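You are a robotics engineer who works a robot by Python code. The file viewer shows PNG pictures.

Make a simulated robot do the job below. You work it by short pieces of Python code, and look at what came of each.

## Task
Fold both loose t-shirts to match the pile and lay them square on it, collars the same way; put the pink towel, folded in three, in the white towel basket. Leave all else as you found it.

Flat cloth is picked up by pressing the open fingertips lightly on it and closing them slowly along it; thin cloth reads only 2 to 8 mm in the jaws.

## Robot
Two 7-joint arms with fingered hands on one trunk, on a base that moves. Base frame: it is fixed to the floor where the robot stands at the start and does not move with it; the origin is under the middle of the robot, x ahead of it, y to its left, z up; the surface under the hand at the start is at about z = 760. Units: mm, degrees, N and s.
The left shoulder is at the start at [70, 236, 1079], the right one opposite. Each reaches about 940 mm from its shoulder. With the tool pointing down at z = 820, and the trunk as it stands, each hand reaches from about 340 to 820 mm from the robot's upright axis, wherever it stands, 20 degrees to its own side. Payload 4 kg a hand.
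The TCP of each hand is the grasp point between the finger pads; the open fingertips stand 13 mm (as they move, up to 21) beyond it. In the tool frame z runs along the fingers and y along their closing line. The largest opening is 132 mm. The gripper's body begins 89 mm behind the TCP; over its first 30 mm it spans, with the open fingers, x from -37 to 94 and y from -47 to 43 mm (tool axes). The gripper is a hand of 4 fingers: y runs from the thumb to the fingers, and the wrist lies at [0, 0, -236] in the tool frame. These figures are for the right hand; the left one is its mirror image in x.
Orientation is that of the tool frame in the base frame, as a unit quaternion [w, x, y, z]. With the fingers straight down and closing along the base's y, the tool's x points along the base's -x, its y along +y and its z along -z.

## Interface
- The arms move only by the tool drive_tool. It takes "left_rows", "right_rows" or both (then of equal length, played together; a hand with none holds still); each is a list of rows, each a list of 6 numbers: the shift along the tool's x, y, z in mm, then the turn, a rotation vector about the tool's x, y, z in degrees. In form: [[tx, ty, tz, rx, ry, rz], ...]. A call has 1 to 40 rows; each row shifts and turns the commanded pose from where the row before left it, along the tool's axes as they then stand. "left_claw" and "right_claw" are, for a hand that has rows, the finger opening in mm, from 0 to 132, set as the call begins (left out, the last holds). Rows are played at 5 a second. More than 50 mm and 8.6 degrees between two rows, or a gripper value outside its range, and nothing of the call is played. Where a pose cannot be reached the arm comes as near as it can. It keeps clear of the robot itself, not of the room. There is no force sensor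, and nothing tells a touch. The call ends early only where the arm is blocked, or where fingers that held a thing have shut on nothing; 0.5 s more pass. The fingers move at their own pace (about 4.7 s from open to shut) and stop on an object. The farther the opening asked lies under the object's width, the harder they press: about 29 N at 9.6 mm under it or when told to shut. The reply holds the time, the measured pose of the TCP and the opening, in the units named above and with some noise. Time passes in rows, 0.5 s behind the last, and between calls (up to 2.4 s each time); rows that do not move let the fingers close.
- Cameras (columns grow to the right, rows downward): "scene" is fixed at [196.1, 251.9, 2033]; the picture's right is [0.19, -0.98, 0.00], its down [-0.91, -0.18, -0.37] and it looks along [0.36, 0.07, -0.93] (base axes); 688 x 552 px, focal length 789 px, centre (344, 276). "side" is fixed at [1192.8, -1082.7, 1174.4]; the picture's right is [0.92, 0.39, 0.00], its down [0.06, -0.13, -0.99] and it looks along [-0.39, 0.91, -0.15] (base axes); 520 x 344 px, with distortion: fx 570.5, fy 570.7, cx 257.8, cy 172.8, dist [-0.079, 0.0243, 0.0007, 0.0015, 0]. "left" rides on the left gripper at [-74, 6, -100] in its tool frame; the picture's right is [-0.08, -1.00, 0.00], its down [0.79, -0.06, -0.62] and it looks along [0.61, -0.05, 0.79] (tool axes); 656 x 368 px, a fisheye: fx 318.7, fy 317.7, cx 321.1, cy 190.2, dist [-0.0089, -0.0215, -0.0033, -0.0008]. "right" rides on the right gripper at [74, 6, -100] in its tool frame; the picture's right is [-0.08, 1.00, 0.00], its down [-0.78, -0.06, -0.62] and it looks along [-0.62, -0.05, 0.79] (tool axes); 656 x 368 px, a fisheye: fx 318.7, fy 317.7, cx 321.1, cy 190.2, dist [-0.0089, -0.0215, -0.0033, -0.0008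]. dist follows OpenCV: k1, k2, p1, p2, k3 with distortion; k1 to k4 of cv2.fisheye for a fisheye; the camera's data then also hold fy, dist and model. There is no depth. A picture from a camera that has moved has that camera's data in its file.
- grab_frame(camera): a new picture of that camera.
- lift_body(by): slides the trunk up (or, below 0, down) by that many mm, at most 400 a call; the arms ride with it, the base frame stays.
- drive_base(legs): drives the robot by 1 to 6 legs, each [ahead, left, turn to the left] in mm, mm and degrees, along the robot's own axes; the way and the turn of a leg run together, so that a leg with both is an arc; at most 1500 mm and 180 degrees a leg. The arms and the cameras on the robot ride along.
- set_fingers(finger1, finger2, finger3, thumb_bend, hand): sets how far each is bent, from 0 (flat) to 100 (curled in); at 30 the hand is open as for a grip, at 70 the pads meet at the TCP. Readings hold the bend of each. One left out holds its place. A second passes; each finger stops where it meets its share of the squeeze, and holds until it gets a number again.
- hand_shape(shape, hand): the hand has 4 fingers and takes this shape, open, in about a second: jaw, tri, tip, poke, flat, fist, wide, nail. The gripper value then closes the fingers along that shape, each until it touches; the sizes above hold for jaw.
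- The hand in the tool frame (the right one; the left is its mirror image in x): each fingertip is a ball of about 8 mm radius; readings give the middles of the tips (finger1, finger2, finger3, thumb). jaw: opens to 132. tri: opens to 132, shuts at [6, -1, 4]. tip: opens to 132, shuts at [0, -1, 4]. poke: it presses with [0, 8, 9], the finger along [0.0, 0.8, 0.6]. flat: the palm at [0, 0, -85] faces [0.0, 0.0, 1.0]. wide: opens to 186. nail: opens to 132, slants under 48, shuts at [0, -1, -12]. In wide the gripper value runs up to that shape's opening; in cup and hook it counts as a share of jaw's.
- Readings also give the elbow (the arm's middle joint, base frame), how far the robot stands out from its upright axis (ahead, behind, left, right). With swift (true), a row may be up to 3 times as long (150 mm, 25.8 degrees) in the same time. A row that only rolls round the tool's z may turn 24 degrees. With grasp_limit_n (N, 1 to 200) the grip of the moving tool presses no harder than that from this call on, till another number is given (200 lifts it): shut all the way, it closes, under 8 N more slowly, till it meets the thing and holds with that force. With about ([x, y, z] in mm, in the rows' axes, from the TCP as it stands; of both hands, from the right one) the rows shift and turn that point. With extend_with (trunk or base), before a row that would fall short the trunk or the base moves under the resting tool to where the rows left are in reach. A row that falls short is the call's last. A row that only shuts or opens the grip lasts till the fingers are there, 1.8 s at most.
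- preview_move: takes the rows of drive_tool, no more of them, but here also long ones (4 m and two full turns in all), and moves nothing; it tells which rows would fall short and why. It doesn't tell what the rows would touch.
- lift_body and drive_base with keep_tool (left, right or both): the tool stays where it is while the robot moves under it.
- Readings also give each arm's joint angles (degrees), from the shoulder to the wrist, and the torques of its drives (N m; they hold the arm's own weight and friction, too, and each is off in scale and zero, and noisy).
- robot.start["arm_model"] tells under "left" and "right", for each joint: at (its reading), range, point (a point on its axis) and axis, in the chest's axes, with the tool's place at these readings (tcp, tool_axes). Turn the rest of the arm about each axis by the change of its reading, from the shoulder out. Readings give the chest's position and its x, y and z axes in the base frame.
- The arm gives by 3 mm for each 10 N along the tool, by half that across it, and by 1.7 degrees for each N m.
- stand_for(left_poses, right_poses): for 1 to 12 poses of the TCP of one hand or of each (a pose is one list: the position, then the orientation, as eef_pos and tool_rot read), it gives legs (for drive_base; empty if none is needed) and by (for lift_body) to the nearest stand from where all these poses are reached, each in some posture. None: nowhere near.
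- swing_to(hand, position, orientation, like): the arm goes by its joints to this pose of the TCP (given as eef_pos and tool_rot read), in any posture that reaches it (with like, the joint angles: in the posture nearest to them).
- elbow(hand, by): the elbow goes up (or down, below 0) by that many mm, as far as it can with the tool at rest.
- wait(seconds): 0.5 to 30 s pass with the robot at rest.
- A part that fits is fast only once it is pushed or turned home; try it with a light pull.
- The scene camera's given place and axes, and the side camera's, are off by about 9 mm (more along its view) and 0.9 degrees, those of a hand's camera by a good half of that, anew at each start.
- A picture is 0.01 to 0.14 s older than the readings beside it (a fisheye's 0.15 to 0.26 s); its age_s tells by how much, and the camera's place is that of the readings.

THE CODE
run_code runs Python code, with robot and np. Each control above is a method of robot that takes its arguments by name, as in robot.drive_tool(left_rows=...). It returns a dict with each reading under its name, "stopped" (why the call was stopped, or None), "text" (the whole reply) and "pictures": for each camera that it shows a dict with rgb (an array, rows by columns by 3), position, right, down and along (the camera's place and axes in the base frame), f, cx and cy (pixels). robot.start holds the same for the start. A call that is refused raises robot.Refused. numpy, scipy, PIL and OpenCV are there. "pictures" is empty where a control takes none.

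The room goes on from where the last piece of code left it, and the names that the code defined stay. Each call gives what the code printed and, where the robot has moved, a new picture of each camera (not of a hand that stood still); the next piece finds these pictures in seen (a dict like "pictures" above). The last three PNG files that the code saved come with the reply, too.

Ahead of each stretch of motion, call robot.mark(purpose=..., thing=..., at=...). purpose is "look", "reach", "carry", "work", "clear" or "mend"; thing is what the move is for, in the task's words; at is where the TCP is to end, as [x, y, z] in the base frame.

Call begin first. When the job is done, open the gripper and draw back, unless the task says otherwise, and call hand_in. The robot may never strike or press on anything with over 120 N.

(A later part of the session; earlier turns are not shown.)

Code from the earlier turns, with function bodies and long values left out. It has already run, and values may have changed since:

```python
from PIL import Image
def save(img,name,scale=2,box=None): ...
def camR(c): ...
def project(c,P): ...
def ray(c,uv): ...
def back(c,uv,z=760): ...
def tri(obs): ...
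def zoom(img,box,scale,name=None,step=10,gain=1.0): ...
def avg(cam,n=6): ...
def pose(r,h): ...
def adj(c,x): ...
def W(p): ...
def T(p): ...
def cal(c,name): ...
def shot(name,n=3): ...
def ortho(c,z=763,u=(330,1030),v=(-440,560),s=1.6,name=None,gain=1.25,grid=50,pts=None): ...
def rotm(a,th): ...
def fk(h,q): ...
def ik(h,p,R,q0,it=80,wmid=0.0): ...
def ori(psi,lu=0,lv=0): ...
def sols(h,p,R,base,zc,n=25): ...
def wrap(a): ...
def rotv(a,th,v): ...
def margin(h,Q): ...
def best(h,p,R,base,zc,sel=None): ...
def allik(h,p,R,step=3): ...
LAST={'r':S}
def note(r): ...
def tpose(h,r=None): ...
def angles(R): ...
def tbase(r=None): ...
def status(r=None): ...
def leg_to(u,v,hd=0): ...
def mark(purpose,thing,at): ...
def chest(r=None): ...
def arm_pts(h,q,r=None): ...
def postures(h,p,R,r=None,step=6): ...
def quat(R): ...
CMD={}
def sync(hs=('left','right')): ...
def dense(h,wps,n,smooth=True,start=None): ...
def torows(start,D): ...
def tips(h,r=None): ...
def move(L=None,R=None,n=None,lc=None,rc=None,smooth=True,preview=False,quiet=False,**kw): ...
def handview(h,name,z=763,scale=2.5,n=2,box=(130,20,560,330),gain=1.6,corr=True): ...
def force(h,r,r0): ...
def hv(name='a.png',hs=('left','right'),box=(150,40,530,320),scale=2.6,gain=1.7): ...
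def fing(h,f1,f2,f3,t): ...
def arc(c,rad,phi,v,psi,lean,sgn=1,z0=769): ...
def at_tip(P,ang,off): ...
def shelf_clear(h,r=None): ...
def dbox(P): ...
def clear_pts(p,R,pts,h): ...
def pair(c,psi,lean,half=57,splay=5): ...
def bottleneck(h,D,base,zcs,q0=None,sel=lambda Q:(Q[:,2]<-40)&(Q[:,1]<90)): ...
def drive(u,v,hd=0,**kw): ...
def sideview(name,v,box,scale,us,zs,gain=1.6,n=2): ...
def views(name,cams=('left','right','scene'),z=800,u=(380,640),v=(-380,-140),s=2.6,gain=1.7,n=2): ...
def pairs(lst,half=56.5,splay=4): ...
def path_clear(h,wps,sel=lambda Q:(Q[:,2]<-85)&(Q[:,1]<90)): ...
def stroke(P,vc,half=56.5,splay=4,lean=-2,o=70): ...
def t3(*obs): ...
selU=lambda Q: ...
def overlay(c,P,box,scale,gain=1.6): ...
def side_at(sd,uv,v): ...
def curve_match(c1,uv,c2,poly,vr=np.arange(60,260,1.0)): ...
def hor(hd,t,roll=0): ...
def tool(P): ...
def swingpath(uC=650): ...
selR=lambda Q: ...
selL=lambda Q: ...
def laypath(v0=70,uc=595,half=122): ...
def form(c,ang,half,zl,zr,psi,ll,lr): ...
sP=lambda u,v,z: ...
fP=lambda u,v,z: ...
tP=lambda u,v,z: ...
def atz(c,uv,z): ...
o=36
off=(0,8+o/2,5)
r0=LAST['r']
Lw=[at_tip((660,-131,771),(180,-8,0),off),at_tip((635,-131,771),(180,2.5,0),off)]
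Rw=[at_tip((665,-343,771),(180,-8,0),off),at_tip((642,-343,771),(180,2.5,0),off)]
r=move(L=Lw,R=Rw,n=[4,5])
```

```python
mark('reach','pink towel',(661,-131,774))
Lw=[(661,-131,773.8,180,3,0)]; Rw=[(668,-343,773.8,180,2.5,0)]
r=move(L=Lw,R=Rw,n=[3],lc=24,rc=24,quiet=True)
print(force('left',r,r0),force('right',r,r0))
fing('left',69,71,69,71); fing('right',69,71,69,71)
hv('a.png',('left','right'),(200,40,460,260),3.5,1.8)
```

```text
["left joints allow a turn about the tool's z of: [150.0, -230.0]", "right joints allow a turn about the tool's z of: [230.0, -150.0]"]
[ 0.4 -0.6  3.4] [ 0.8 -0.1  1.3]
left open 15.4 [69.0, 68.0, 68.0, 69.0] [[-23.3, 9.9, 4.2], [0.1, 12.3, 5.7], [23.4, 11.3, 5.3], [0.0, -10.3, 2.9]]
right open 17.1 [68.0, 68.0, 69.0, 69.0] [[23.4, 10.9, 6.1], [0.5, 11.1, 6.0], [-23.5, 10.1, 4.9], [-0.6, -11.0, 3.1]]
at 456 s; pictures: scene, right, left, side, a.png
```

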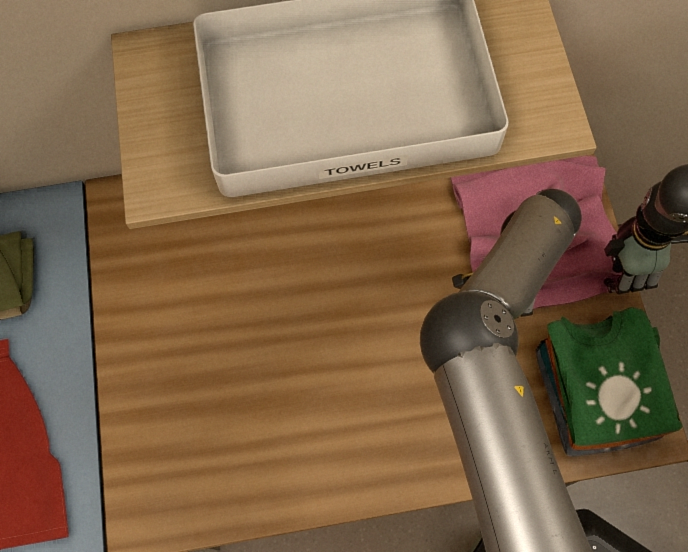

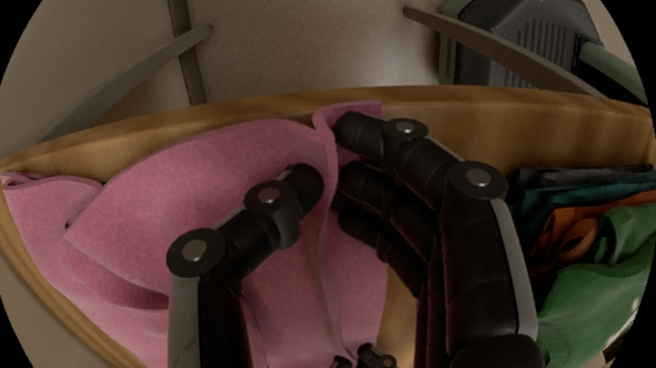

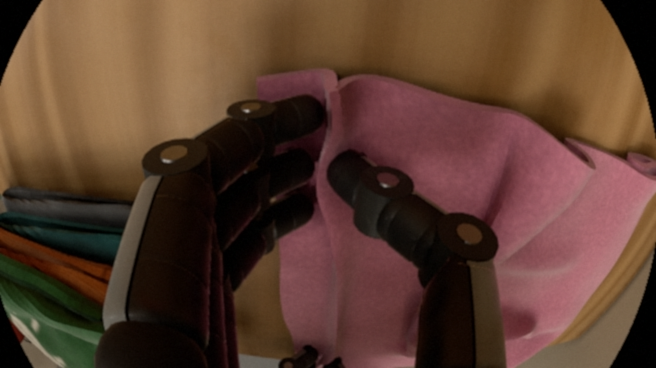

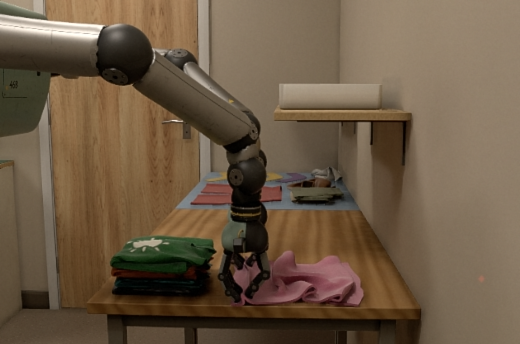

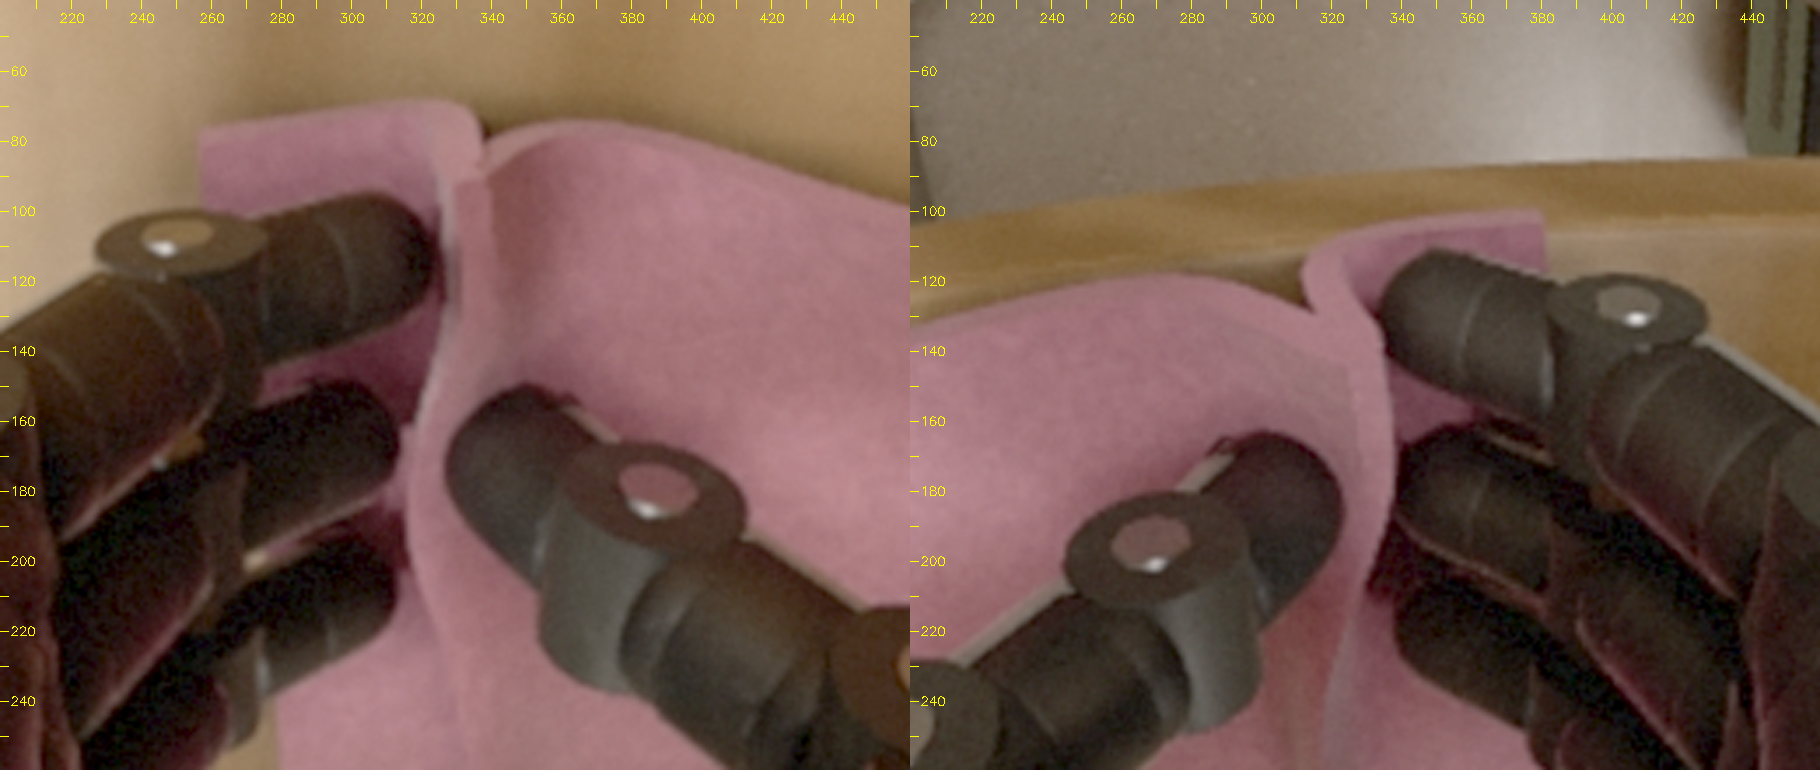

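```python
mark('carry','pink towel',(660,-235,1225))
Lw=[(663,-133,825,180,-4,0),(668,-133,910,180,-14,0),(668,-133,1060,180,-24,0),(660,-133,1225,180,-30,0)]
Rw=[(667,-339,825,180,-4,0),(668,-337,910,180,-14,0),(668,-337,1060,180,-24,0),(660,-337,1225,180,-30,0)]
n=[4,4,6,7]
print(path_clear('left',dense('left',Lw,n,True)))
move(L=Lw,R=Rw,n=n,preview=True)
r=move(L=Lw,R=Rw,n=n)
sideview('a.png',-237,(150,0,400,330),3,[600,700,800],[760,800,900,1000,1100,1200])
```

```text
[13.9, 15.0, 24.7, 35.9, 42.3, 51.9, 56.7, 58.9, 58.6, 56.0, 51.3, 48.6, 50.6, 54.9, 64.0, 75.6, 81.7, 91.2, 103.7, 118.3, 134.2]
left rows 21 max step 25.8 2.7
right rows 21 max step 25.8 2.7
every row is in reach
["left joints allow a turn about the tool's z of: [170.0, -180.0]", "right joints allow a turn about the tool's z of: [180.0, -170.0]"]
left at [ 659.5 -134.3 1224.2] [-179.9  -29.7   -0.2] err [-0.5 -1.3 -0.8] open 15.6 q [ 140.   24. -115.  105.  -70.   14.  -11.] tip z [1207.5 1207.4 1206.4 1217.3]
right at [ 660.4 -337.1 1224.7] [179.9 -29.8   0.1] err [ 0.4 -0.1 -0.3] open 16.3 q [ 140.   22. -114.  104.  -70.   14.   -9.] tip z [1206.4 1208.1 1207.4 1219.1]
at 463 s; pictures: scene, right, left, side, a.png
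```

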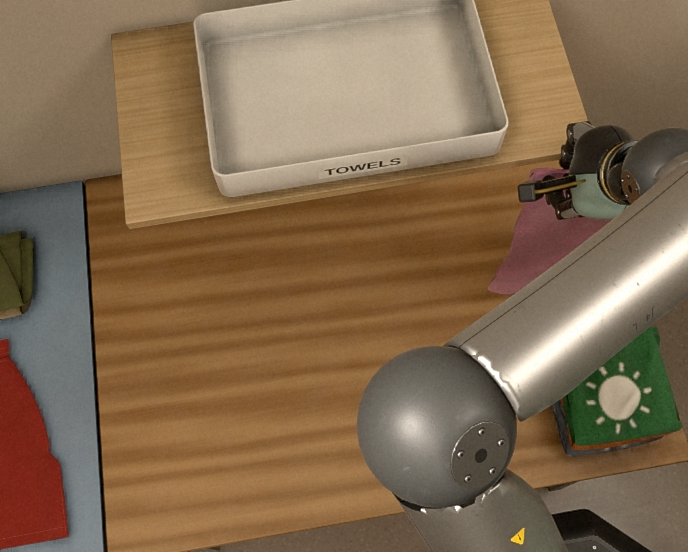

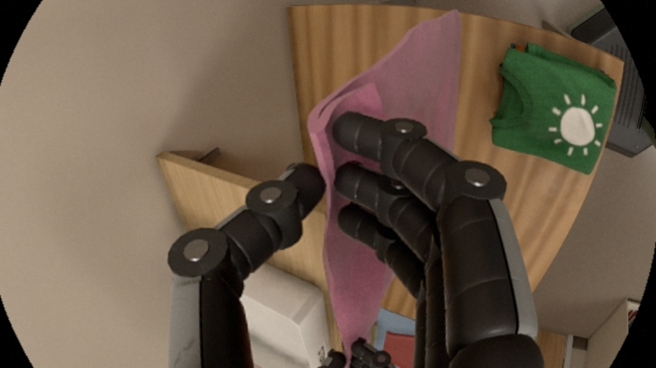

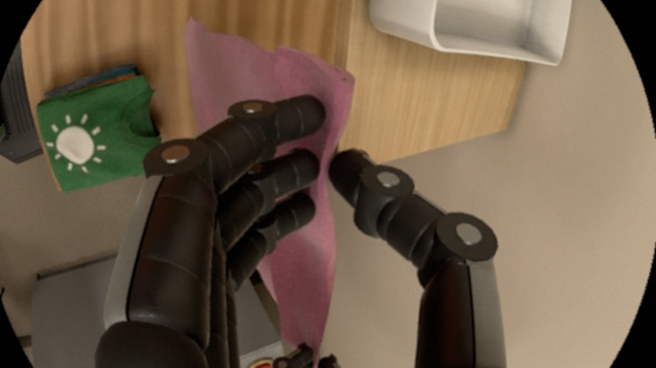

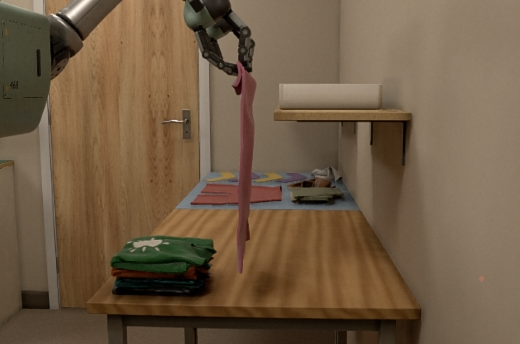

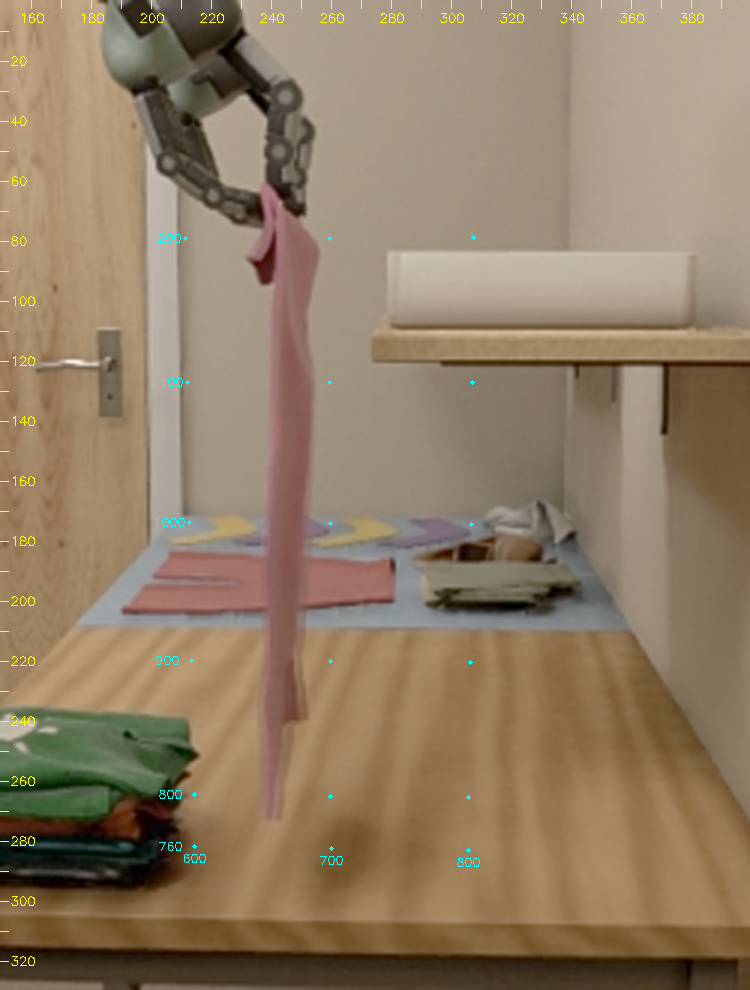

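```python
sd=shot('side',5); L_=shot('left',3); R_=shot('right',3); sc=shot('scene',3)
a=zoom(sd['rgb'],(215,45,275,110),10,None,gain=1.6); b=zoom(sd['rgb'],(215,220,275,285),10,None,gain=1.6)
Image.fromarray(np.hstack([a,b])).save('a.png')
a=zoom(L_['rgb'],(160,0,380,150),4,None,gain=1.6); b=zoom(R_['rgb'],(280,0,500,150),4,None,gain=1.6)
Image.fromarray(np.hstack([a,b])).save('b.png')
zoom(sc['rgb'],(470,250,560,320),8,'c.png')
```

```text
at 463 s; pictures: a.png, b.png, c.png
```

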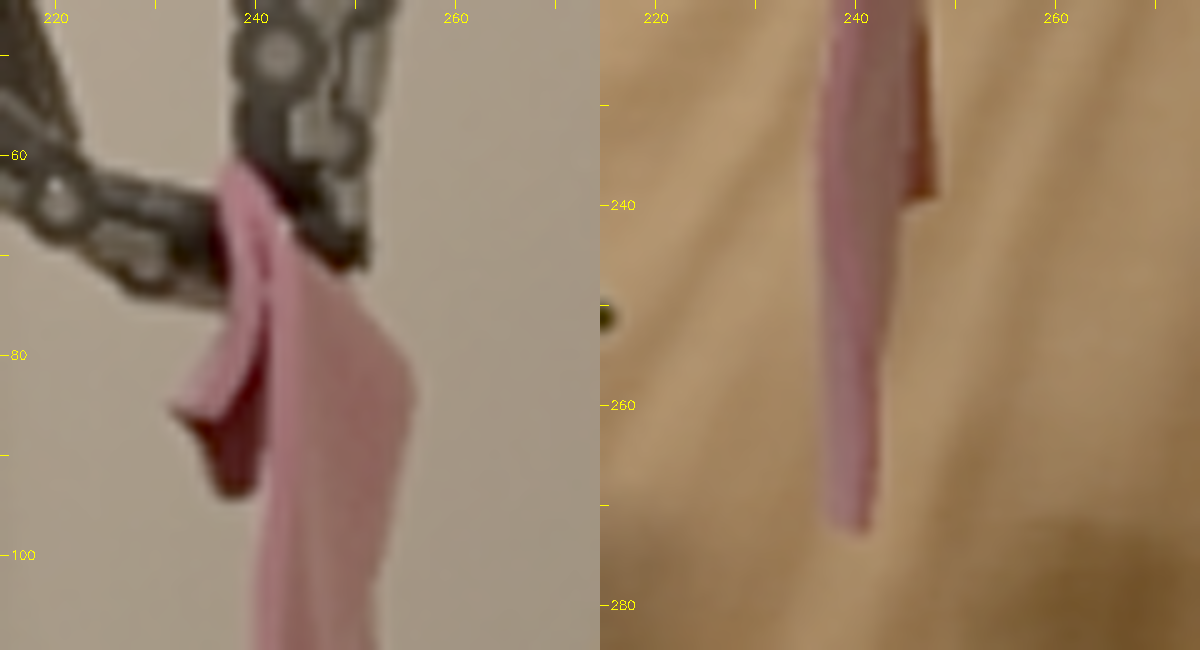

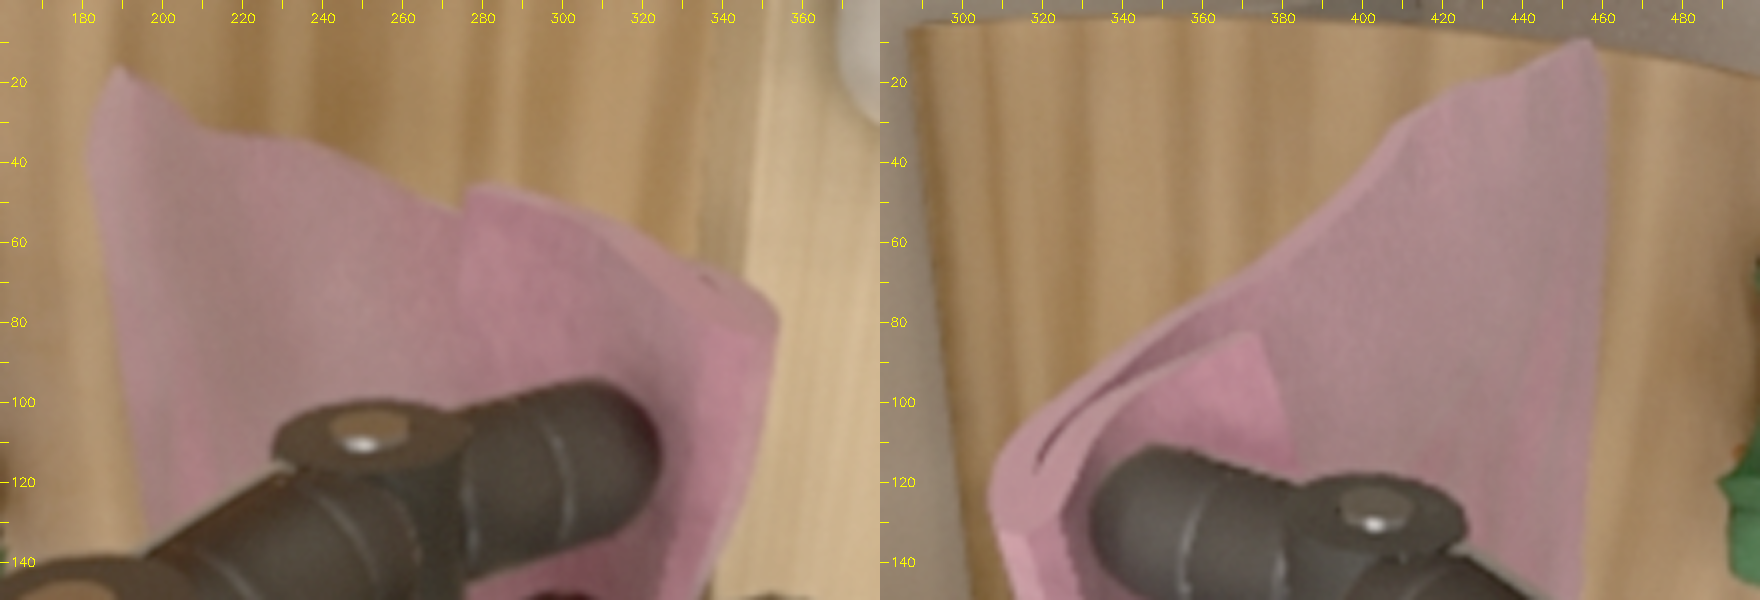

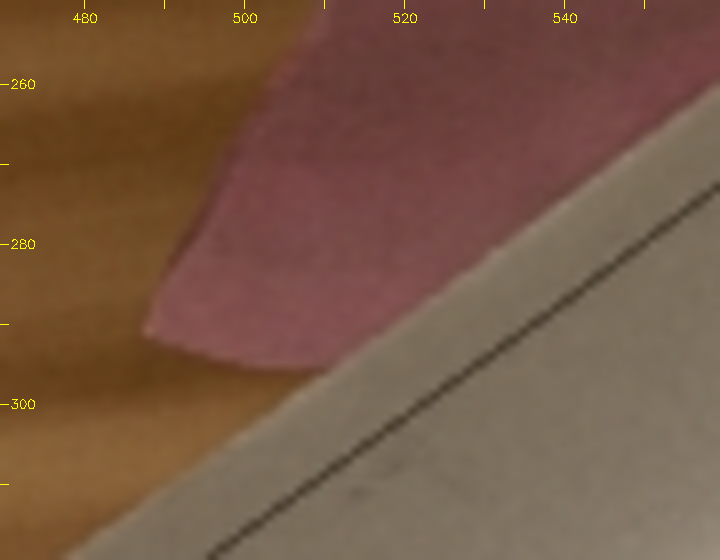

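```python
print('BL',t3((sc,(487.2,290.7)),(sd,(248,239.3)),(L_,(189.3,15.5))))
print('BR',t3((sd,(240.5,273)),(R_,(456.5,9))))
print('ridge R',t3((sd,(237.5,60.5)),(R_,(307,122))), side_at(sd,(237.5,60.5),-371))
print('tail R',t3((sd,(231.7,85.5)),(R_,(374,82))))
print(side_at(sd,(238,94.5),-240),side_at(sd,(256,84),-240))
```

```text
BL (array([ 666.8, -108.3,  822.5]), array([2.9, 0.9, 3.6]))
BR (array([ 665.9, -377.1,  826.6]), array([3.3, 3.3]))
ridge R (array([ 664.5, -367. , 1230.4]), array([1.7, 1.7])) [ 666.2 -371.  1231.1]
tail R (array([ 654.8, -369.1, 1185.4]), array([0.1, 0.1]))
[ 655.7 -240.  1167.9] [ 693.4 -240.  1189.4]
at 463 s; pictures: none, as the robot has not moved
```

```python
mark('carry','pink towel',(635,88,1225))
drive(38,78,0)
for h in CMD: CMD[h][3]%=360
print(CMD)
sideview('a.png',88,(150,0,400,330),3,[600,700,800],[760,800,900,1000,1100,1200])
```

```text
t 465.4 base [42.5 79.3 -0.5] chest z 1268.6
left [ 636.9  181.7 1223.8] [179.4 -29.9   0.3] open 15.6 q [ 140.3   24.7 -114.6  105.9  -69.6   13.3  -10.6] elbow [ 331.8  431.8 1513. ]
right [ 635.5  -21.5 1224.3] [179.1 -29.8   0.4] open 16.3 q [ 140.    22.4 -114.   104.5  -70.1   13.9   -9. ] elbow [ 332.  -263.8 1514.8]
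{'left': array([ 636.9,  181.7, 1223.8,  179.4,  -29.9,    0.3]), 'right': array([ 635.5,  -21.5, 1224.3,  179.1,  -29.8,    0.4])}
at 467 s; pictures: scene, right, left, side, a.png
```

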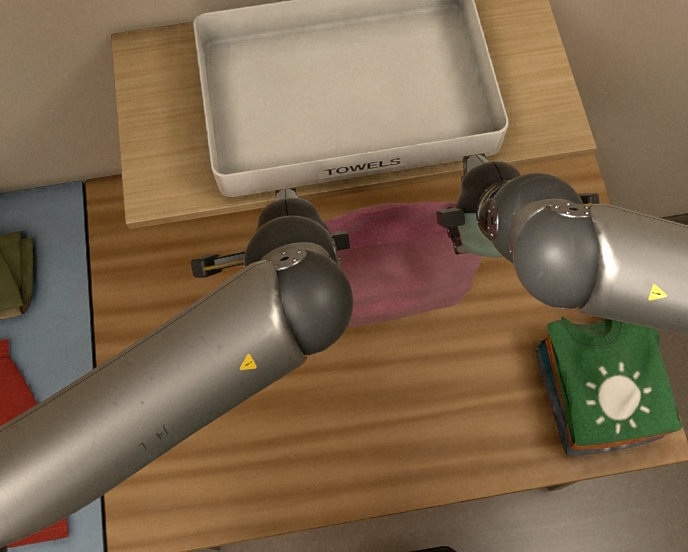

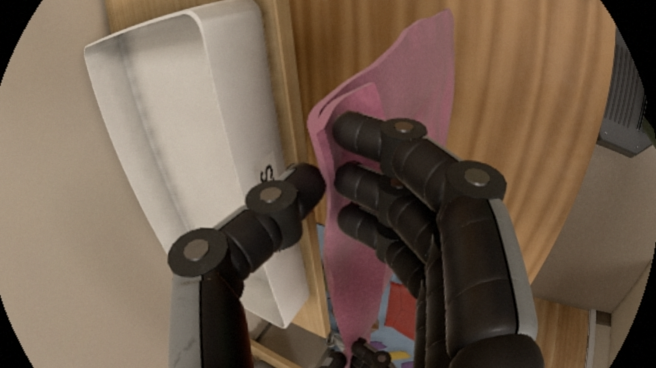

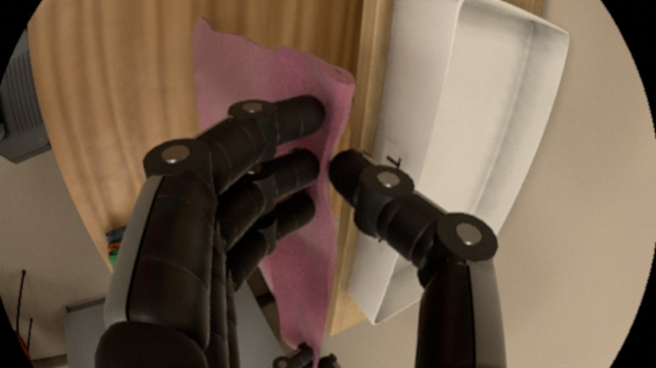

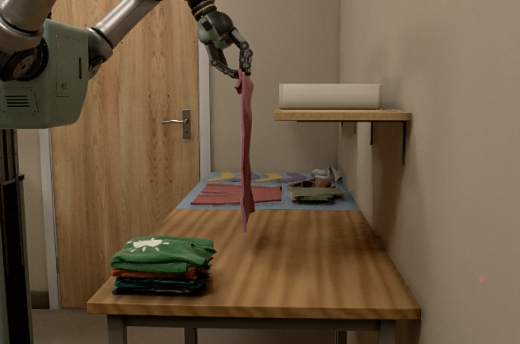

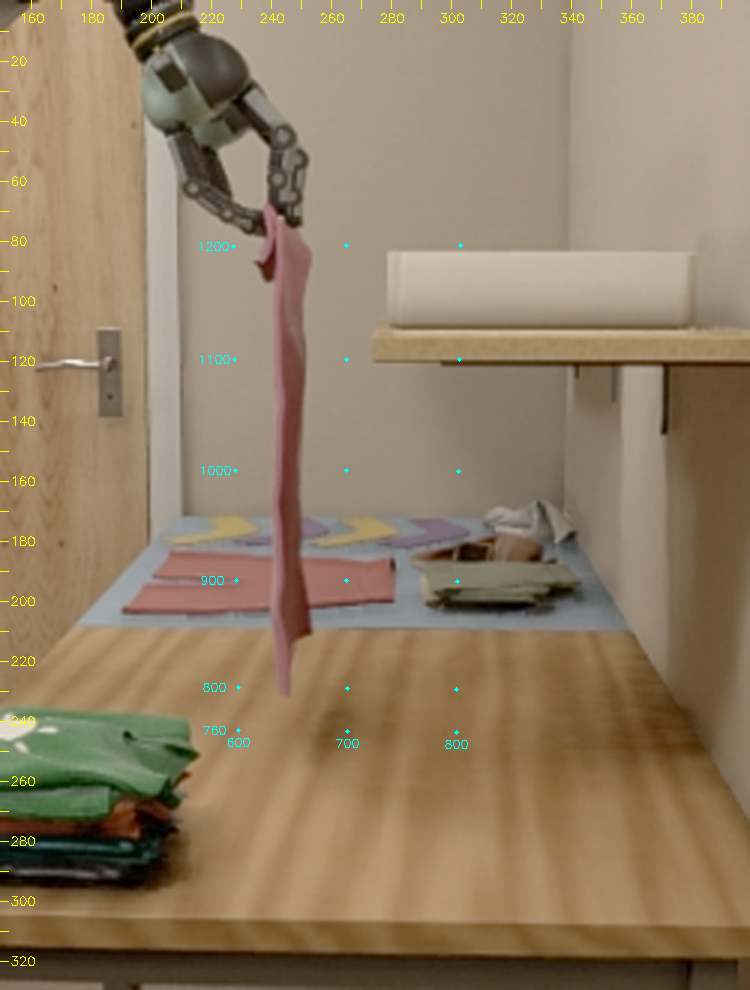

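```python
mark('work','pink towel',(425,80,952))
def tw(lst,half=102,vc=80):
    return dict(L=[(u,vc+half,z,180,l,0) for u,z,l in lst],R=[(u,vc-half,z,180,l,0) for u,z,l in lst])
P=tw([(672,1198,-30),(679,1166,-30),(652,1153,-30),(575,1112,-28),(495,1036,-22),(428,955,-15)])
n=[4,4,3,5,6,6]
print(path_clear('left',dense('left',P['L'],n,True)))
move(**P,n=n,preview=True)
r=move(**P,n=n)
sideview('a.png',-57,(110,130,290,280),5,[400,500,600,700],[760,800,900,1000])
views('b.png',cams=('left','right','scene'),z=765,u=(340,720),v=(-100,260),s=1.8)
```

```text
[134.6, 122.6, 112.2, 103.8, 96.8, 89.9, 84.0, 80.1, 82.2, 90.1, 99.7, 109.7, 122.6, 136.9, 151.6, 164.0, 173.6, 183.0, 192.4, 202.2, 212.1, 222.5, 232.6, 242.6, 252.6, 262.8, 272.9, 283.3]
left rows 28 max step 19.0 1.2
right rows 28 max step 19.0 1.2
every row is in reach
["left joints allow a turn about the tool's z of: [190.0, -150.0]", "right joints allow a turn about the tool's z of: [150.0, -190.0]"]
left at [429.3 184.1 954.4] [-179.9  -14.9    0.1] err [ 1.3  2.1 -0.6] open 15.4 q [ 118.   20. -122.  140.  -63.  -11.   23.] tip z [939.3 939.7 938.4 944.8]
right at [428.6 -20.4 955.1] [-179.9  -15.     0.3] err [0.6 1.6 0.1] open 16.1 q [ 118.   19. -120.  139.  -64.  -11.   24.] tip z [938.7 940.1 939.6 947. ]
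at 474 s; pictures: scene, right, left, side, a.png, b.png
```

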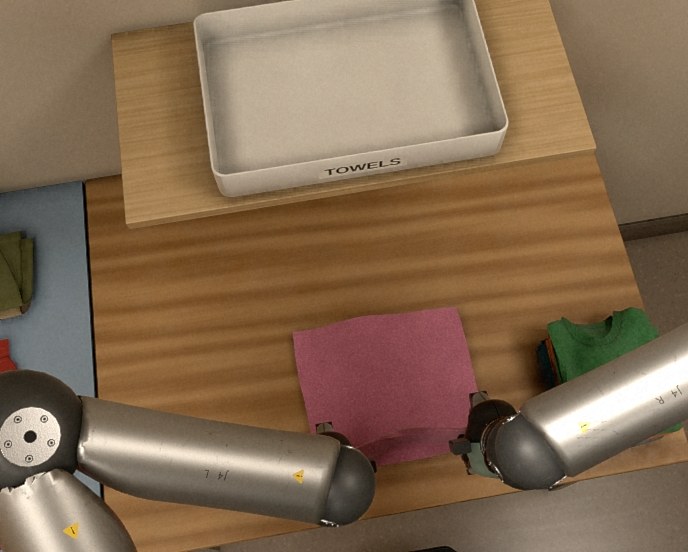

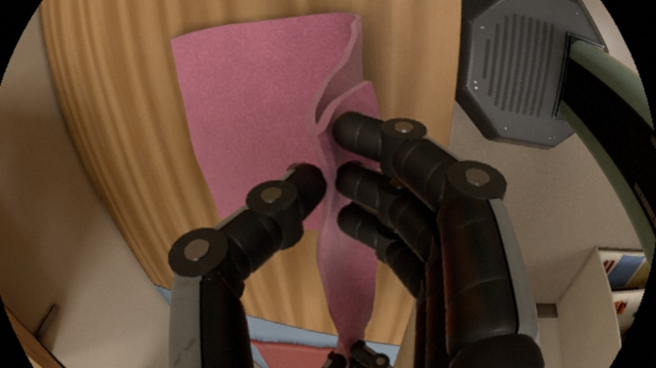

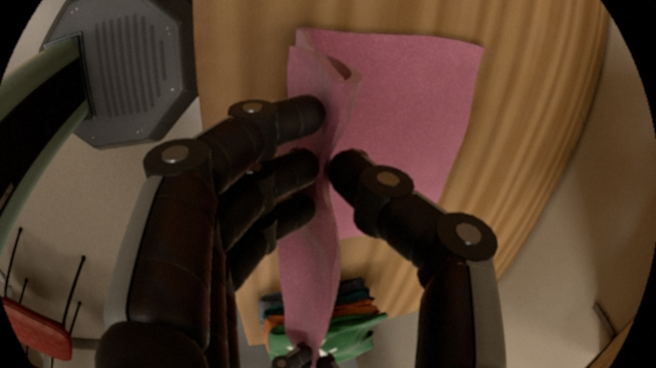

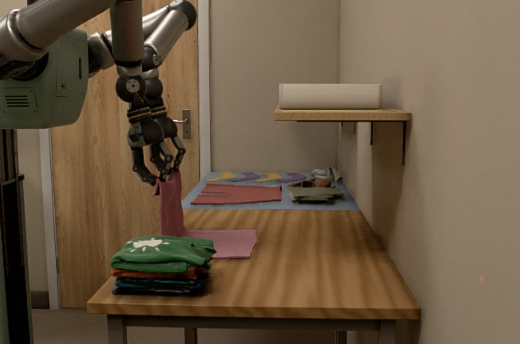

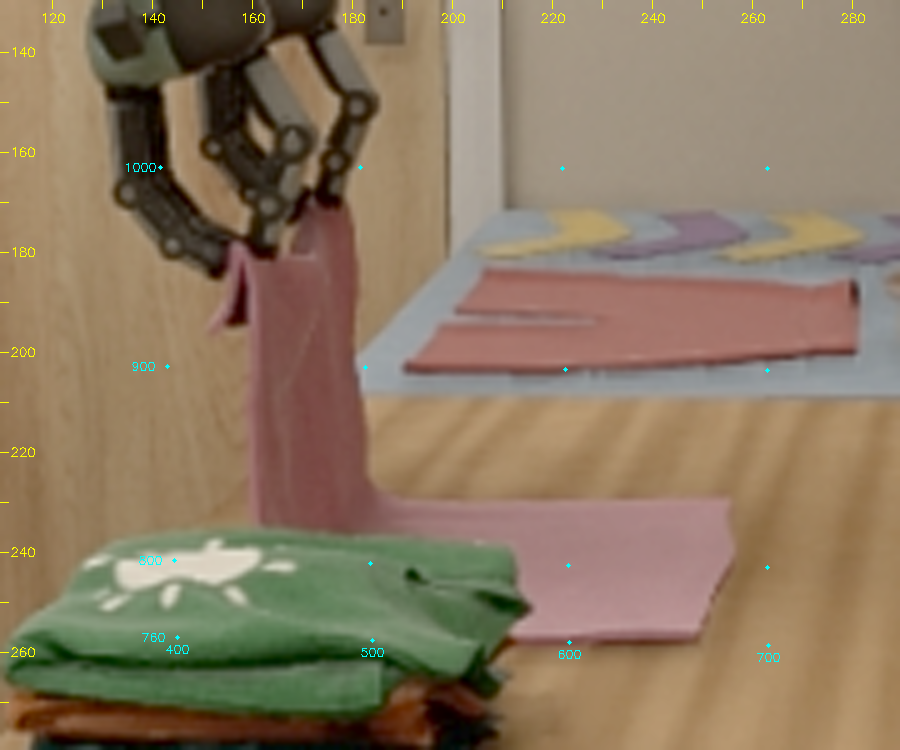

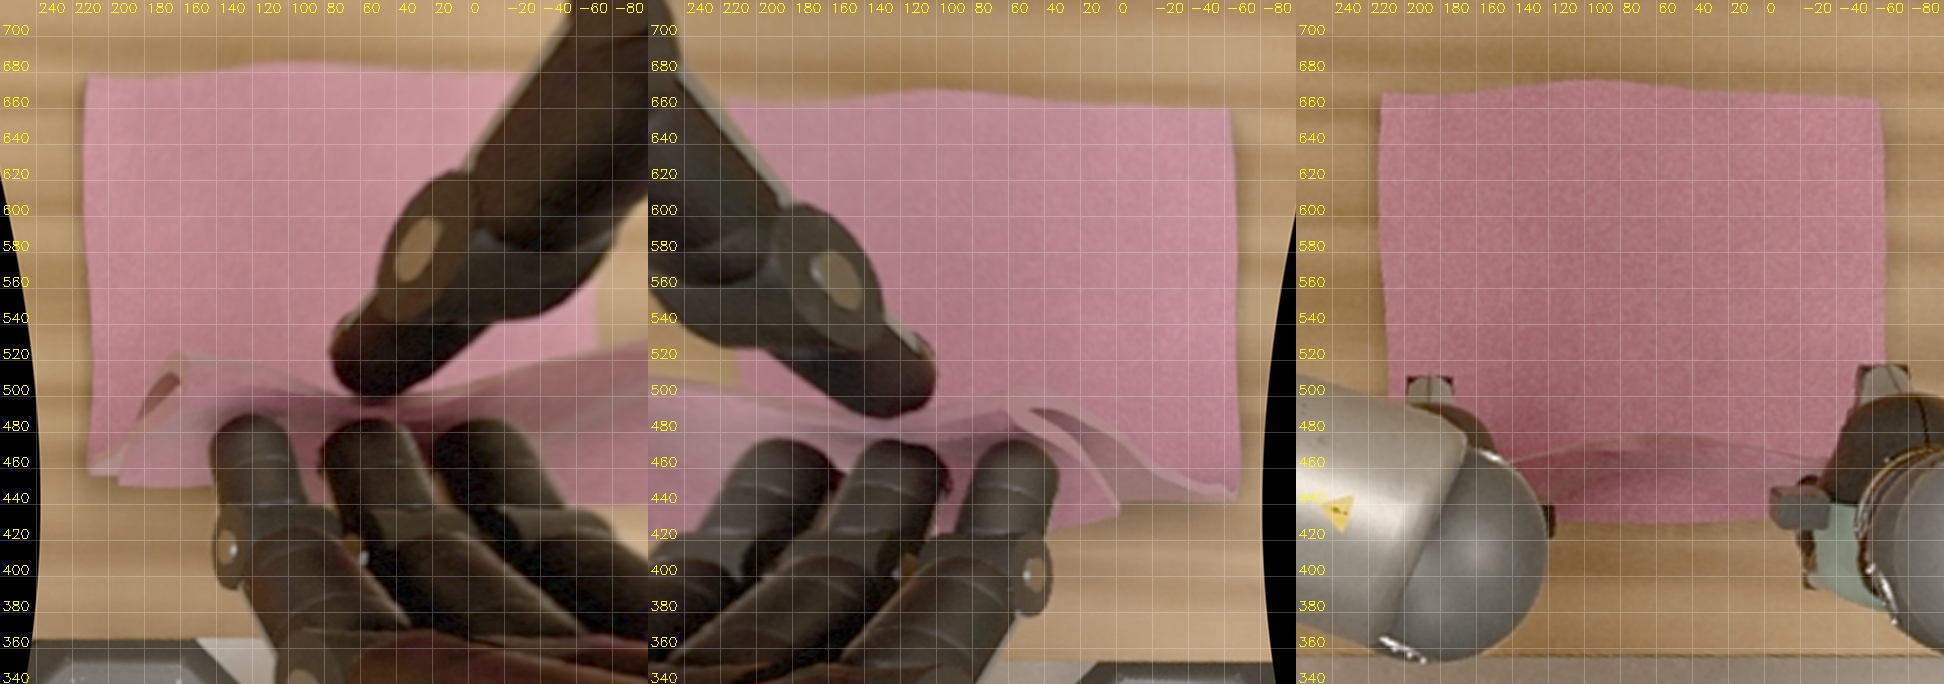

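```python
mark('work','pink towel',(446,74,795))
lst=[(398,915,-10),(370,872,-4),(372,858,2)]
for ph,rr,ln in [(62,90,12),(38,88,22),(20,86,29)]:
    lst.append((367+rr*np.cos(np.radians(ph)),768+rr*np.sin(np.radians(ph)),ln))
P=tw(lst,vc=73.5); n=[4,4,2,4,4,3]
print(np.round(lst))
move(**P,n=n,preview=True)
r=move(**P,n=n)
sideview('a.png',214,(130,170,290,270),6,[400,500,600,700],[760,800,850])
views('b.png',cams=('left','right','scene'),z=770,u=(320,700),v=(-100,260),s=1.8)
```

```text
[[398. 915. -10.]
 [370. 872.  -4.]
 [372. 858.   2.]
 [409. 847.  12.]
 [436. 822.  22.]
 [448. 797.  29.]]
left rows 21 max step 14.7 3.2
right rows 21 max step 14.7 3.2
every row is in reach
["left joints allow a turn about the tool's z of: [160.0, -200.0]", "right joints allow a turn about the tool's z of: [200.0, -160.0]"]
left at [449.6 177.1 796.4] [179.8  28.9  -0.1] err [ 1.8  1.6 -1. ] open 15.0 q [  90.   13. -128.   85.  -62.   31.  -19.] tip z [788.6 789.9 788.1 781.1]
right at [448.7 -27.1 797.7] [-180.    28.9   -0.1] err [0.8 1.4 0.3] open 15.8 q [  91.   13. -128.   86.  -61.   31.  -20.] tip z [789.  790.7 790.3 782.6]
at 481 s; pictures: scene, right, left, side, a.png, b.png
```

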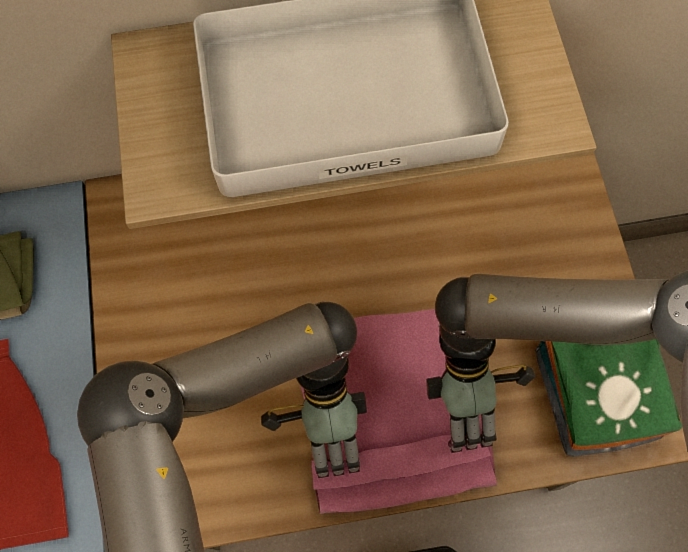

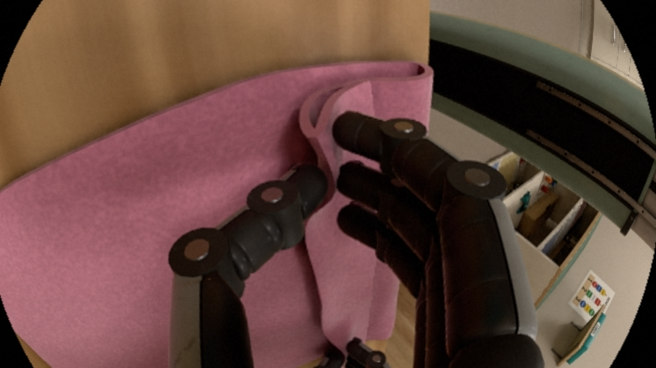

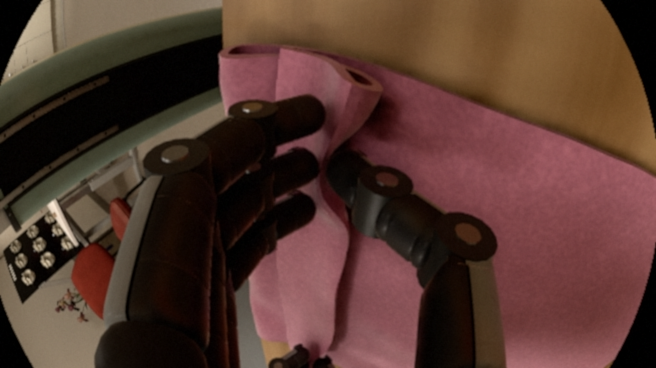

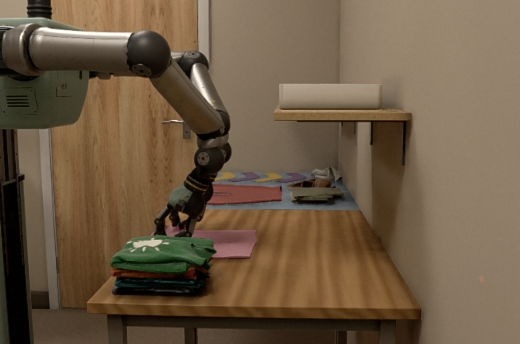

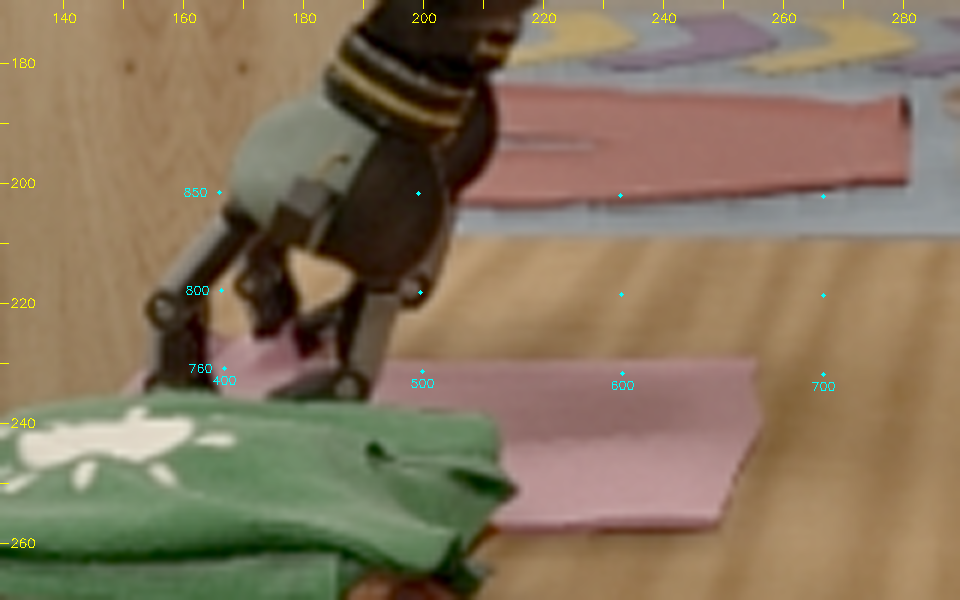

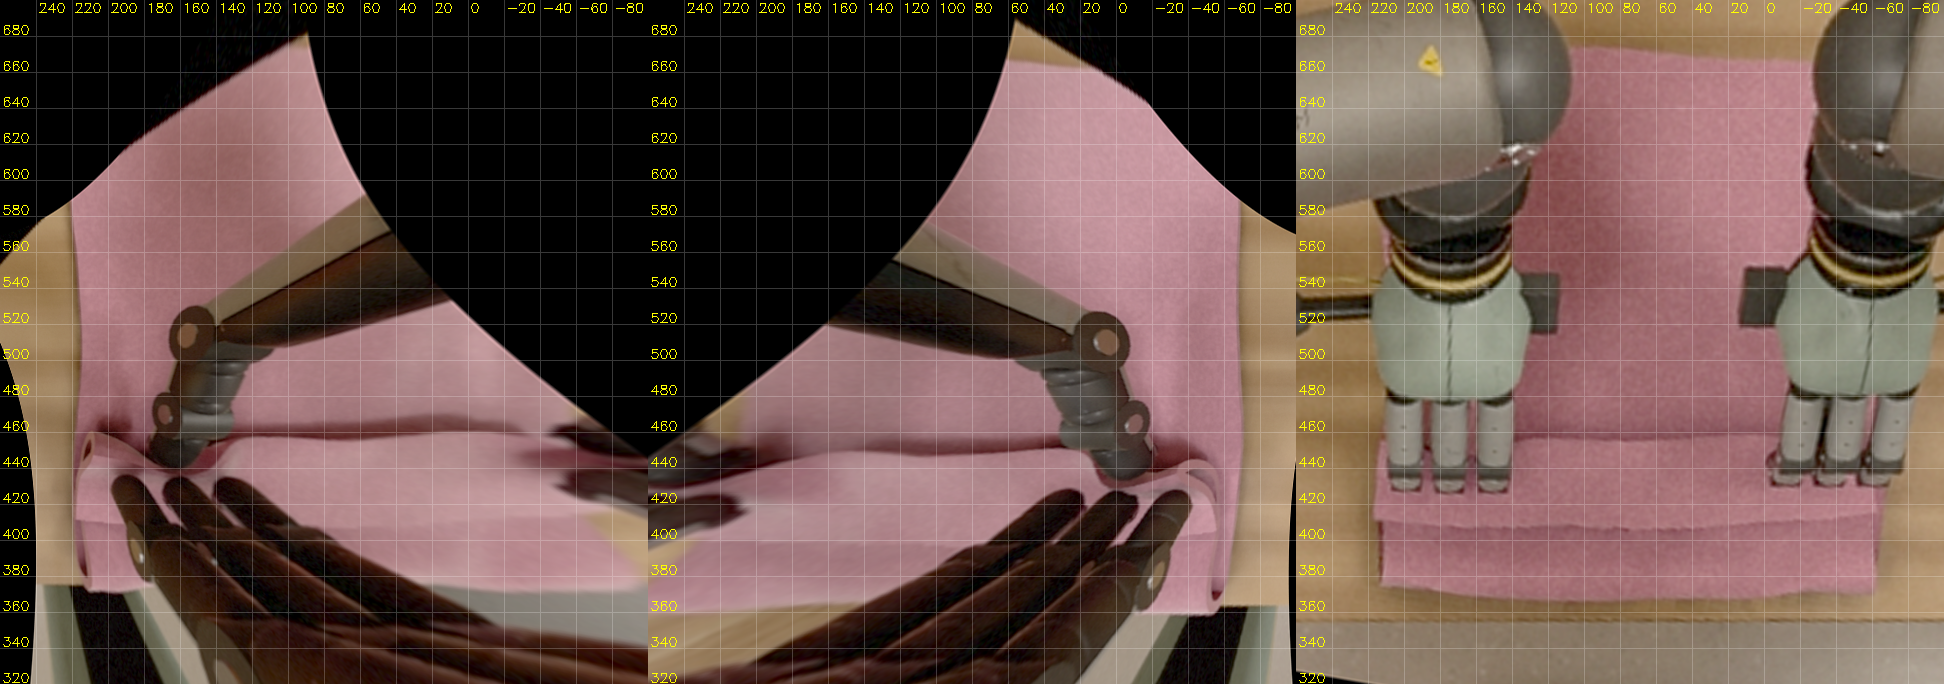

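```python
mark('clear','pink towel',(440,74,815))
P=tw([(450,798,24),(450,806,12),(440,818,-4)],vc=73.5)
r=move(**P,n=[4,3,3],lc=70,rc=70)
views('b.png',cams=('left','right','scene'),z=772,u=(320,700),v=(-100,260),s=1.8)
```

```text
["left joints allow a turn about the tool's z of: [180.0, -170.0]", "right joints allow a turn about the tool's z of: [170.0, -180.0]"]
left at [441.3 177.5 817.4] [180.   -4.    0.1] err [ 1.3  2.  -0.6] open 69.9 q [  96.   20. -126.  118.  -57.  -15.    3.] tip z [800.5 801.6 801.6 808.4]
right at [440.2 -27.5 818.1] [180.   -3.9   0. ] err [0.2 1.  0.1] open 70.1 q [  96.   21. -127.  119.  -57.  -15.    2.] tip z [801.5 802.2 801.8 809.3]
at 483 s; pictures: scene, right, left, side, b.png
```

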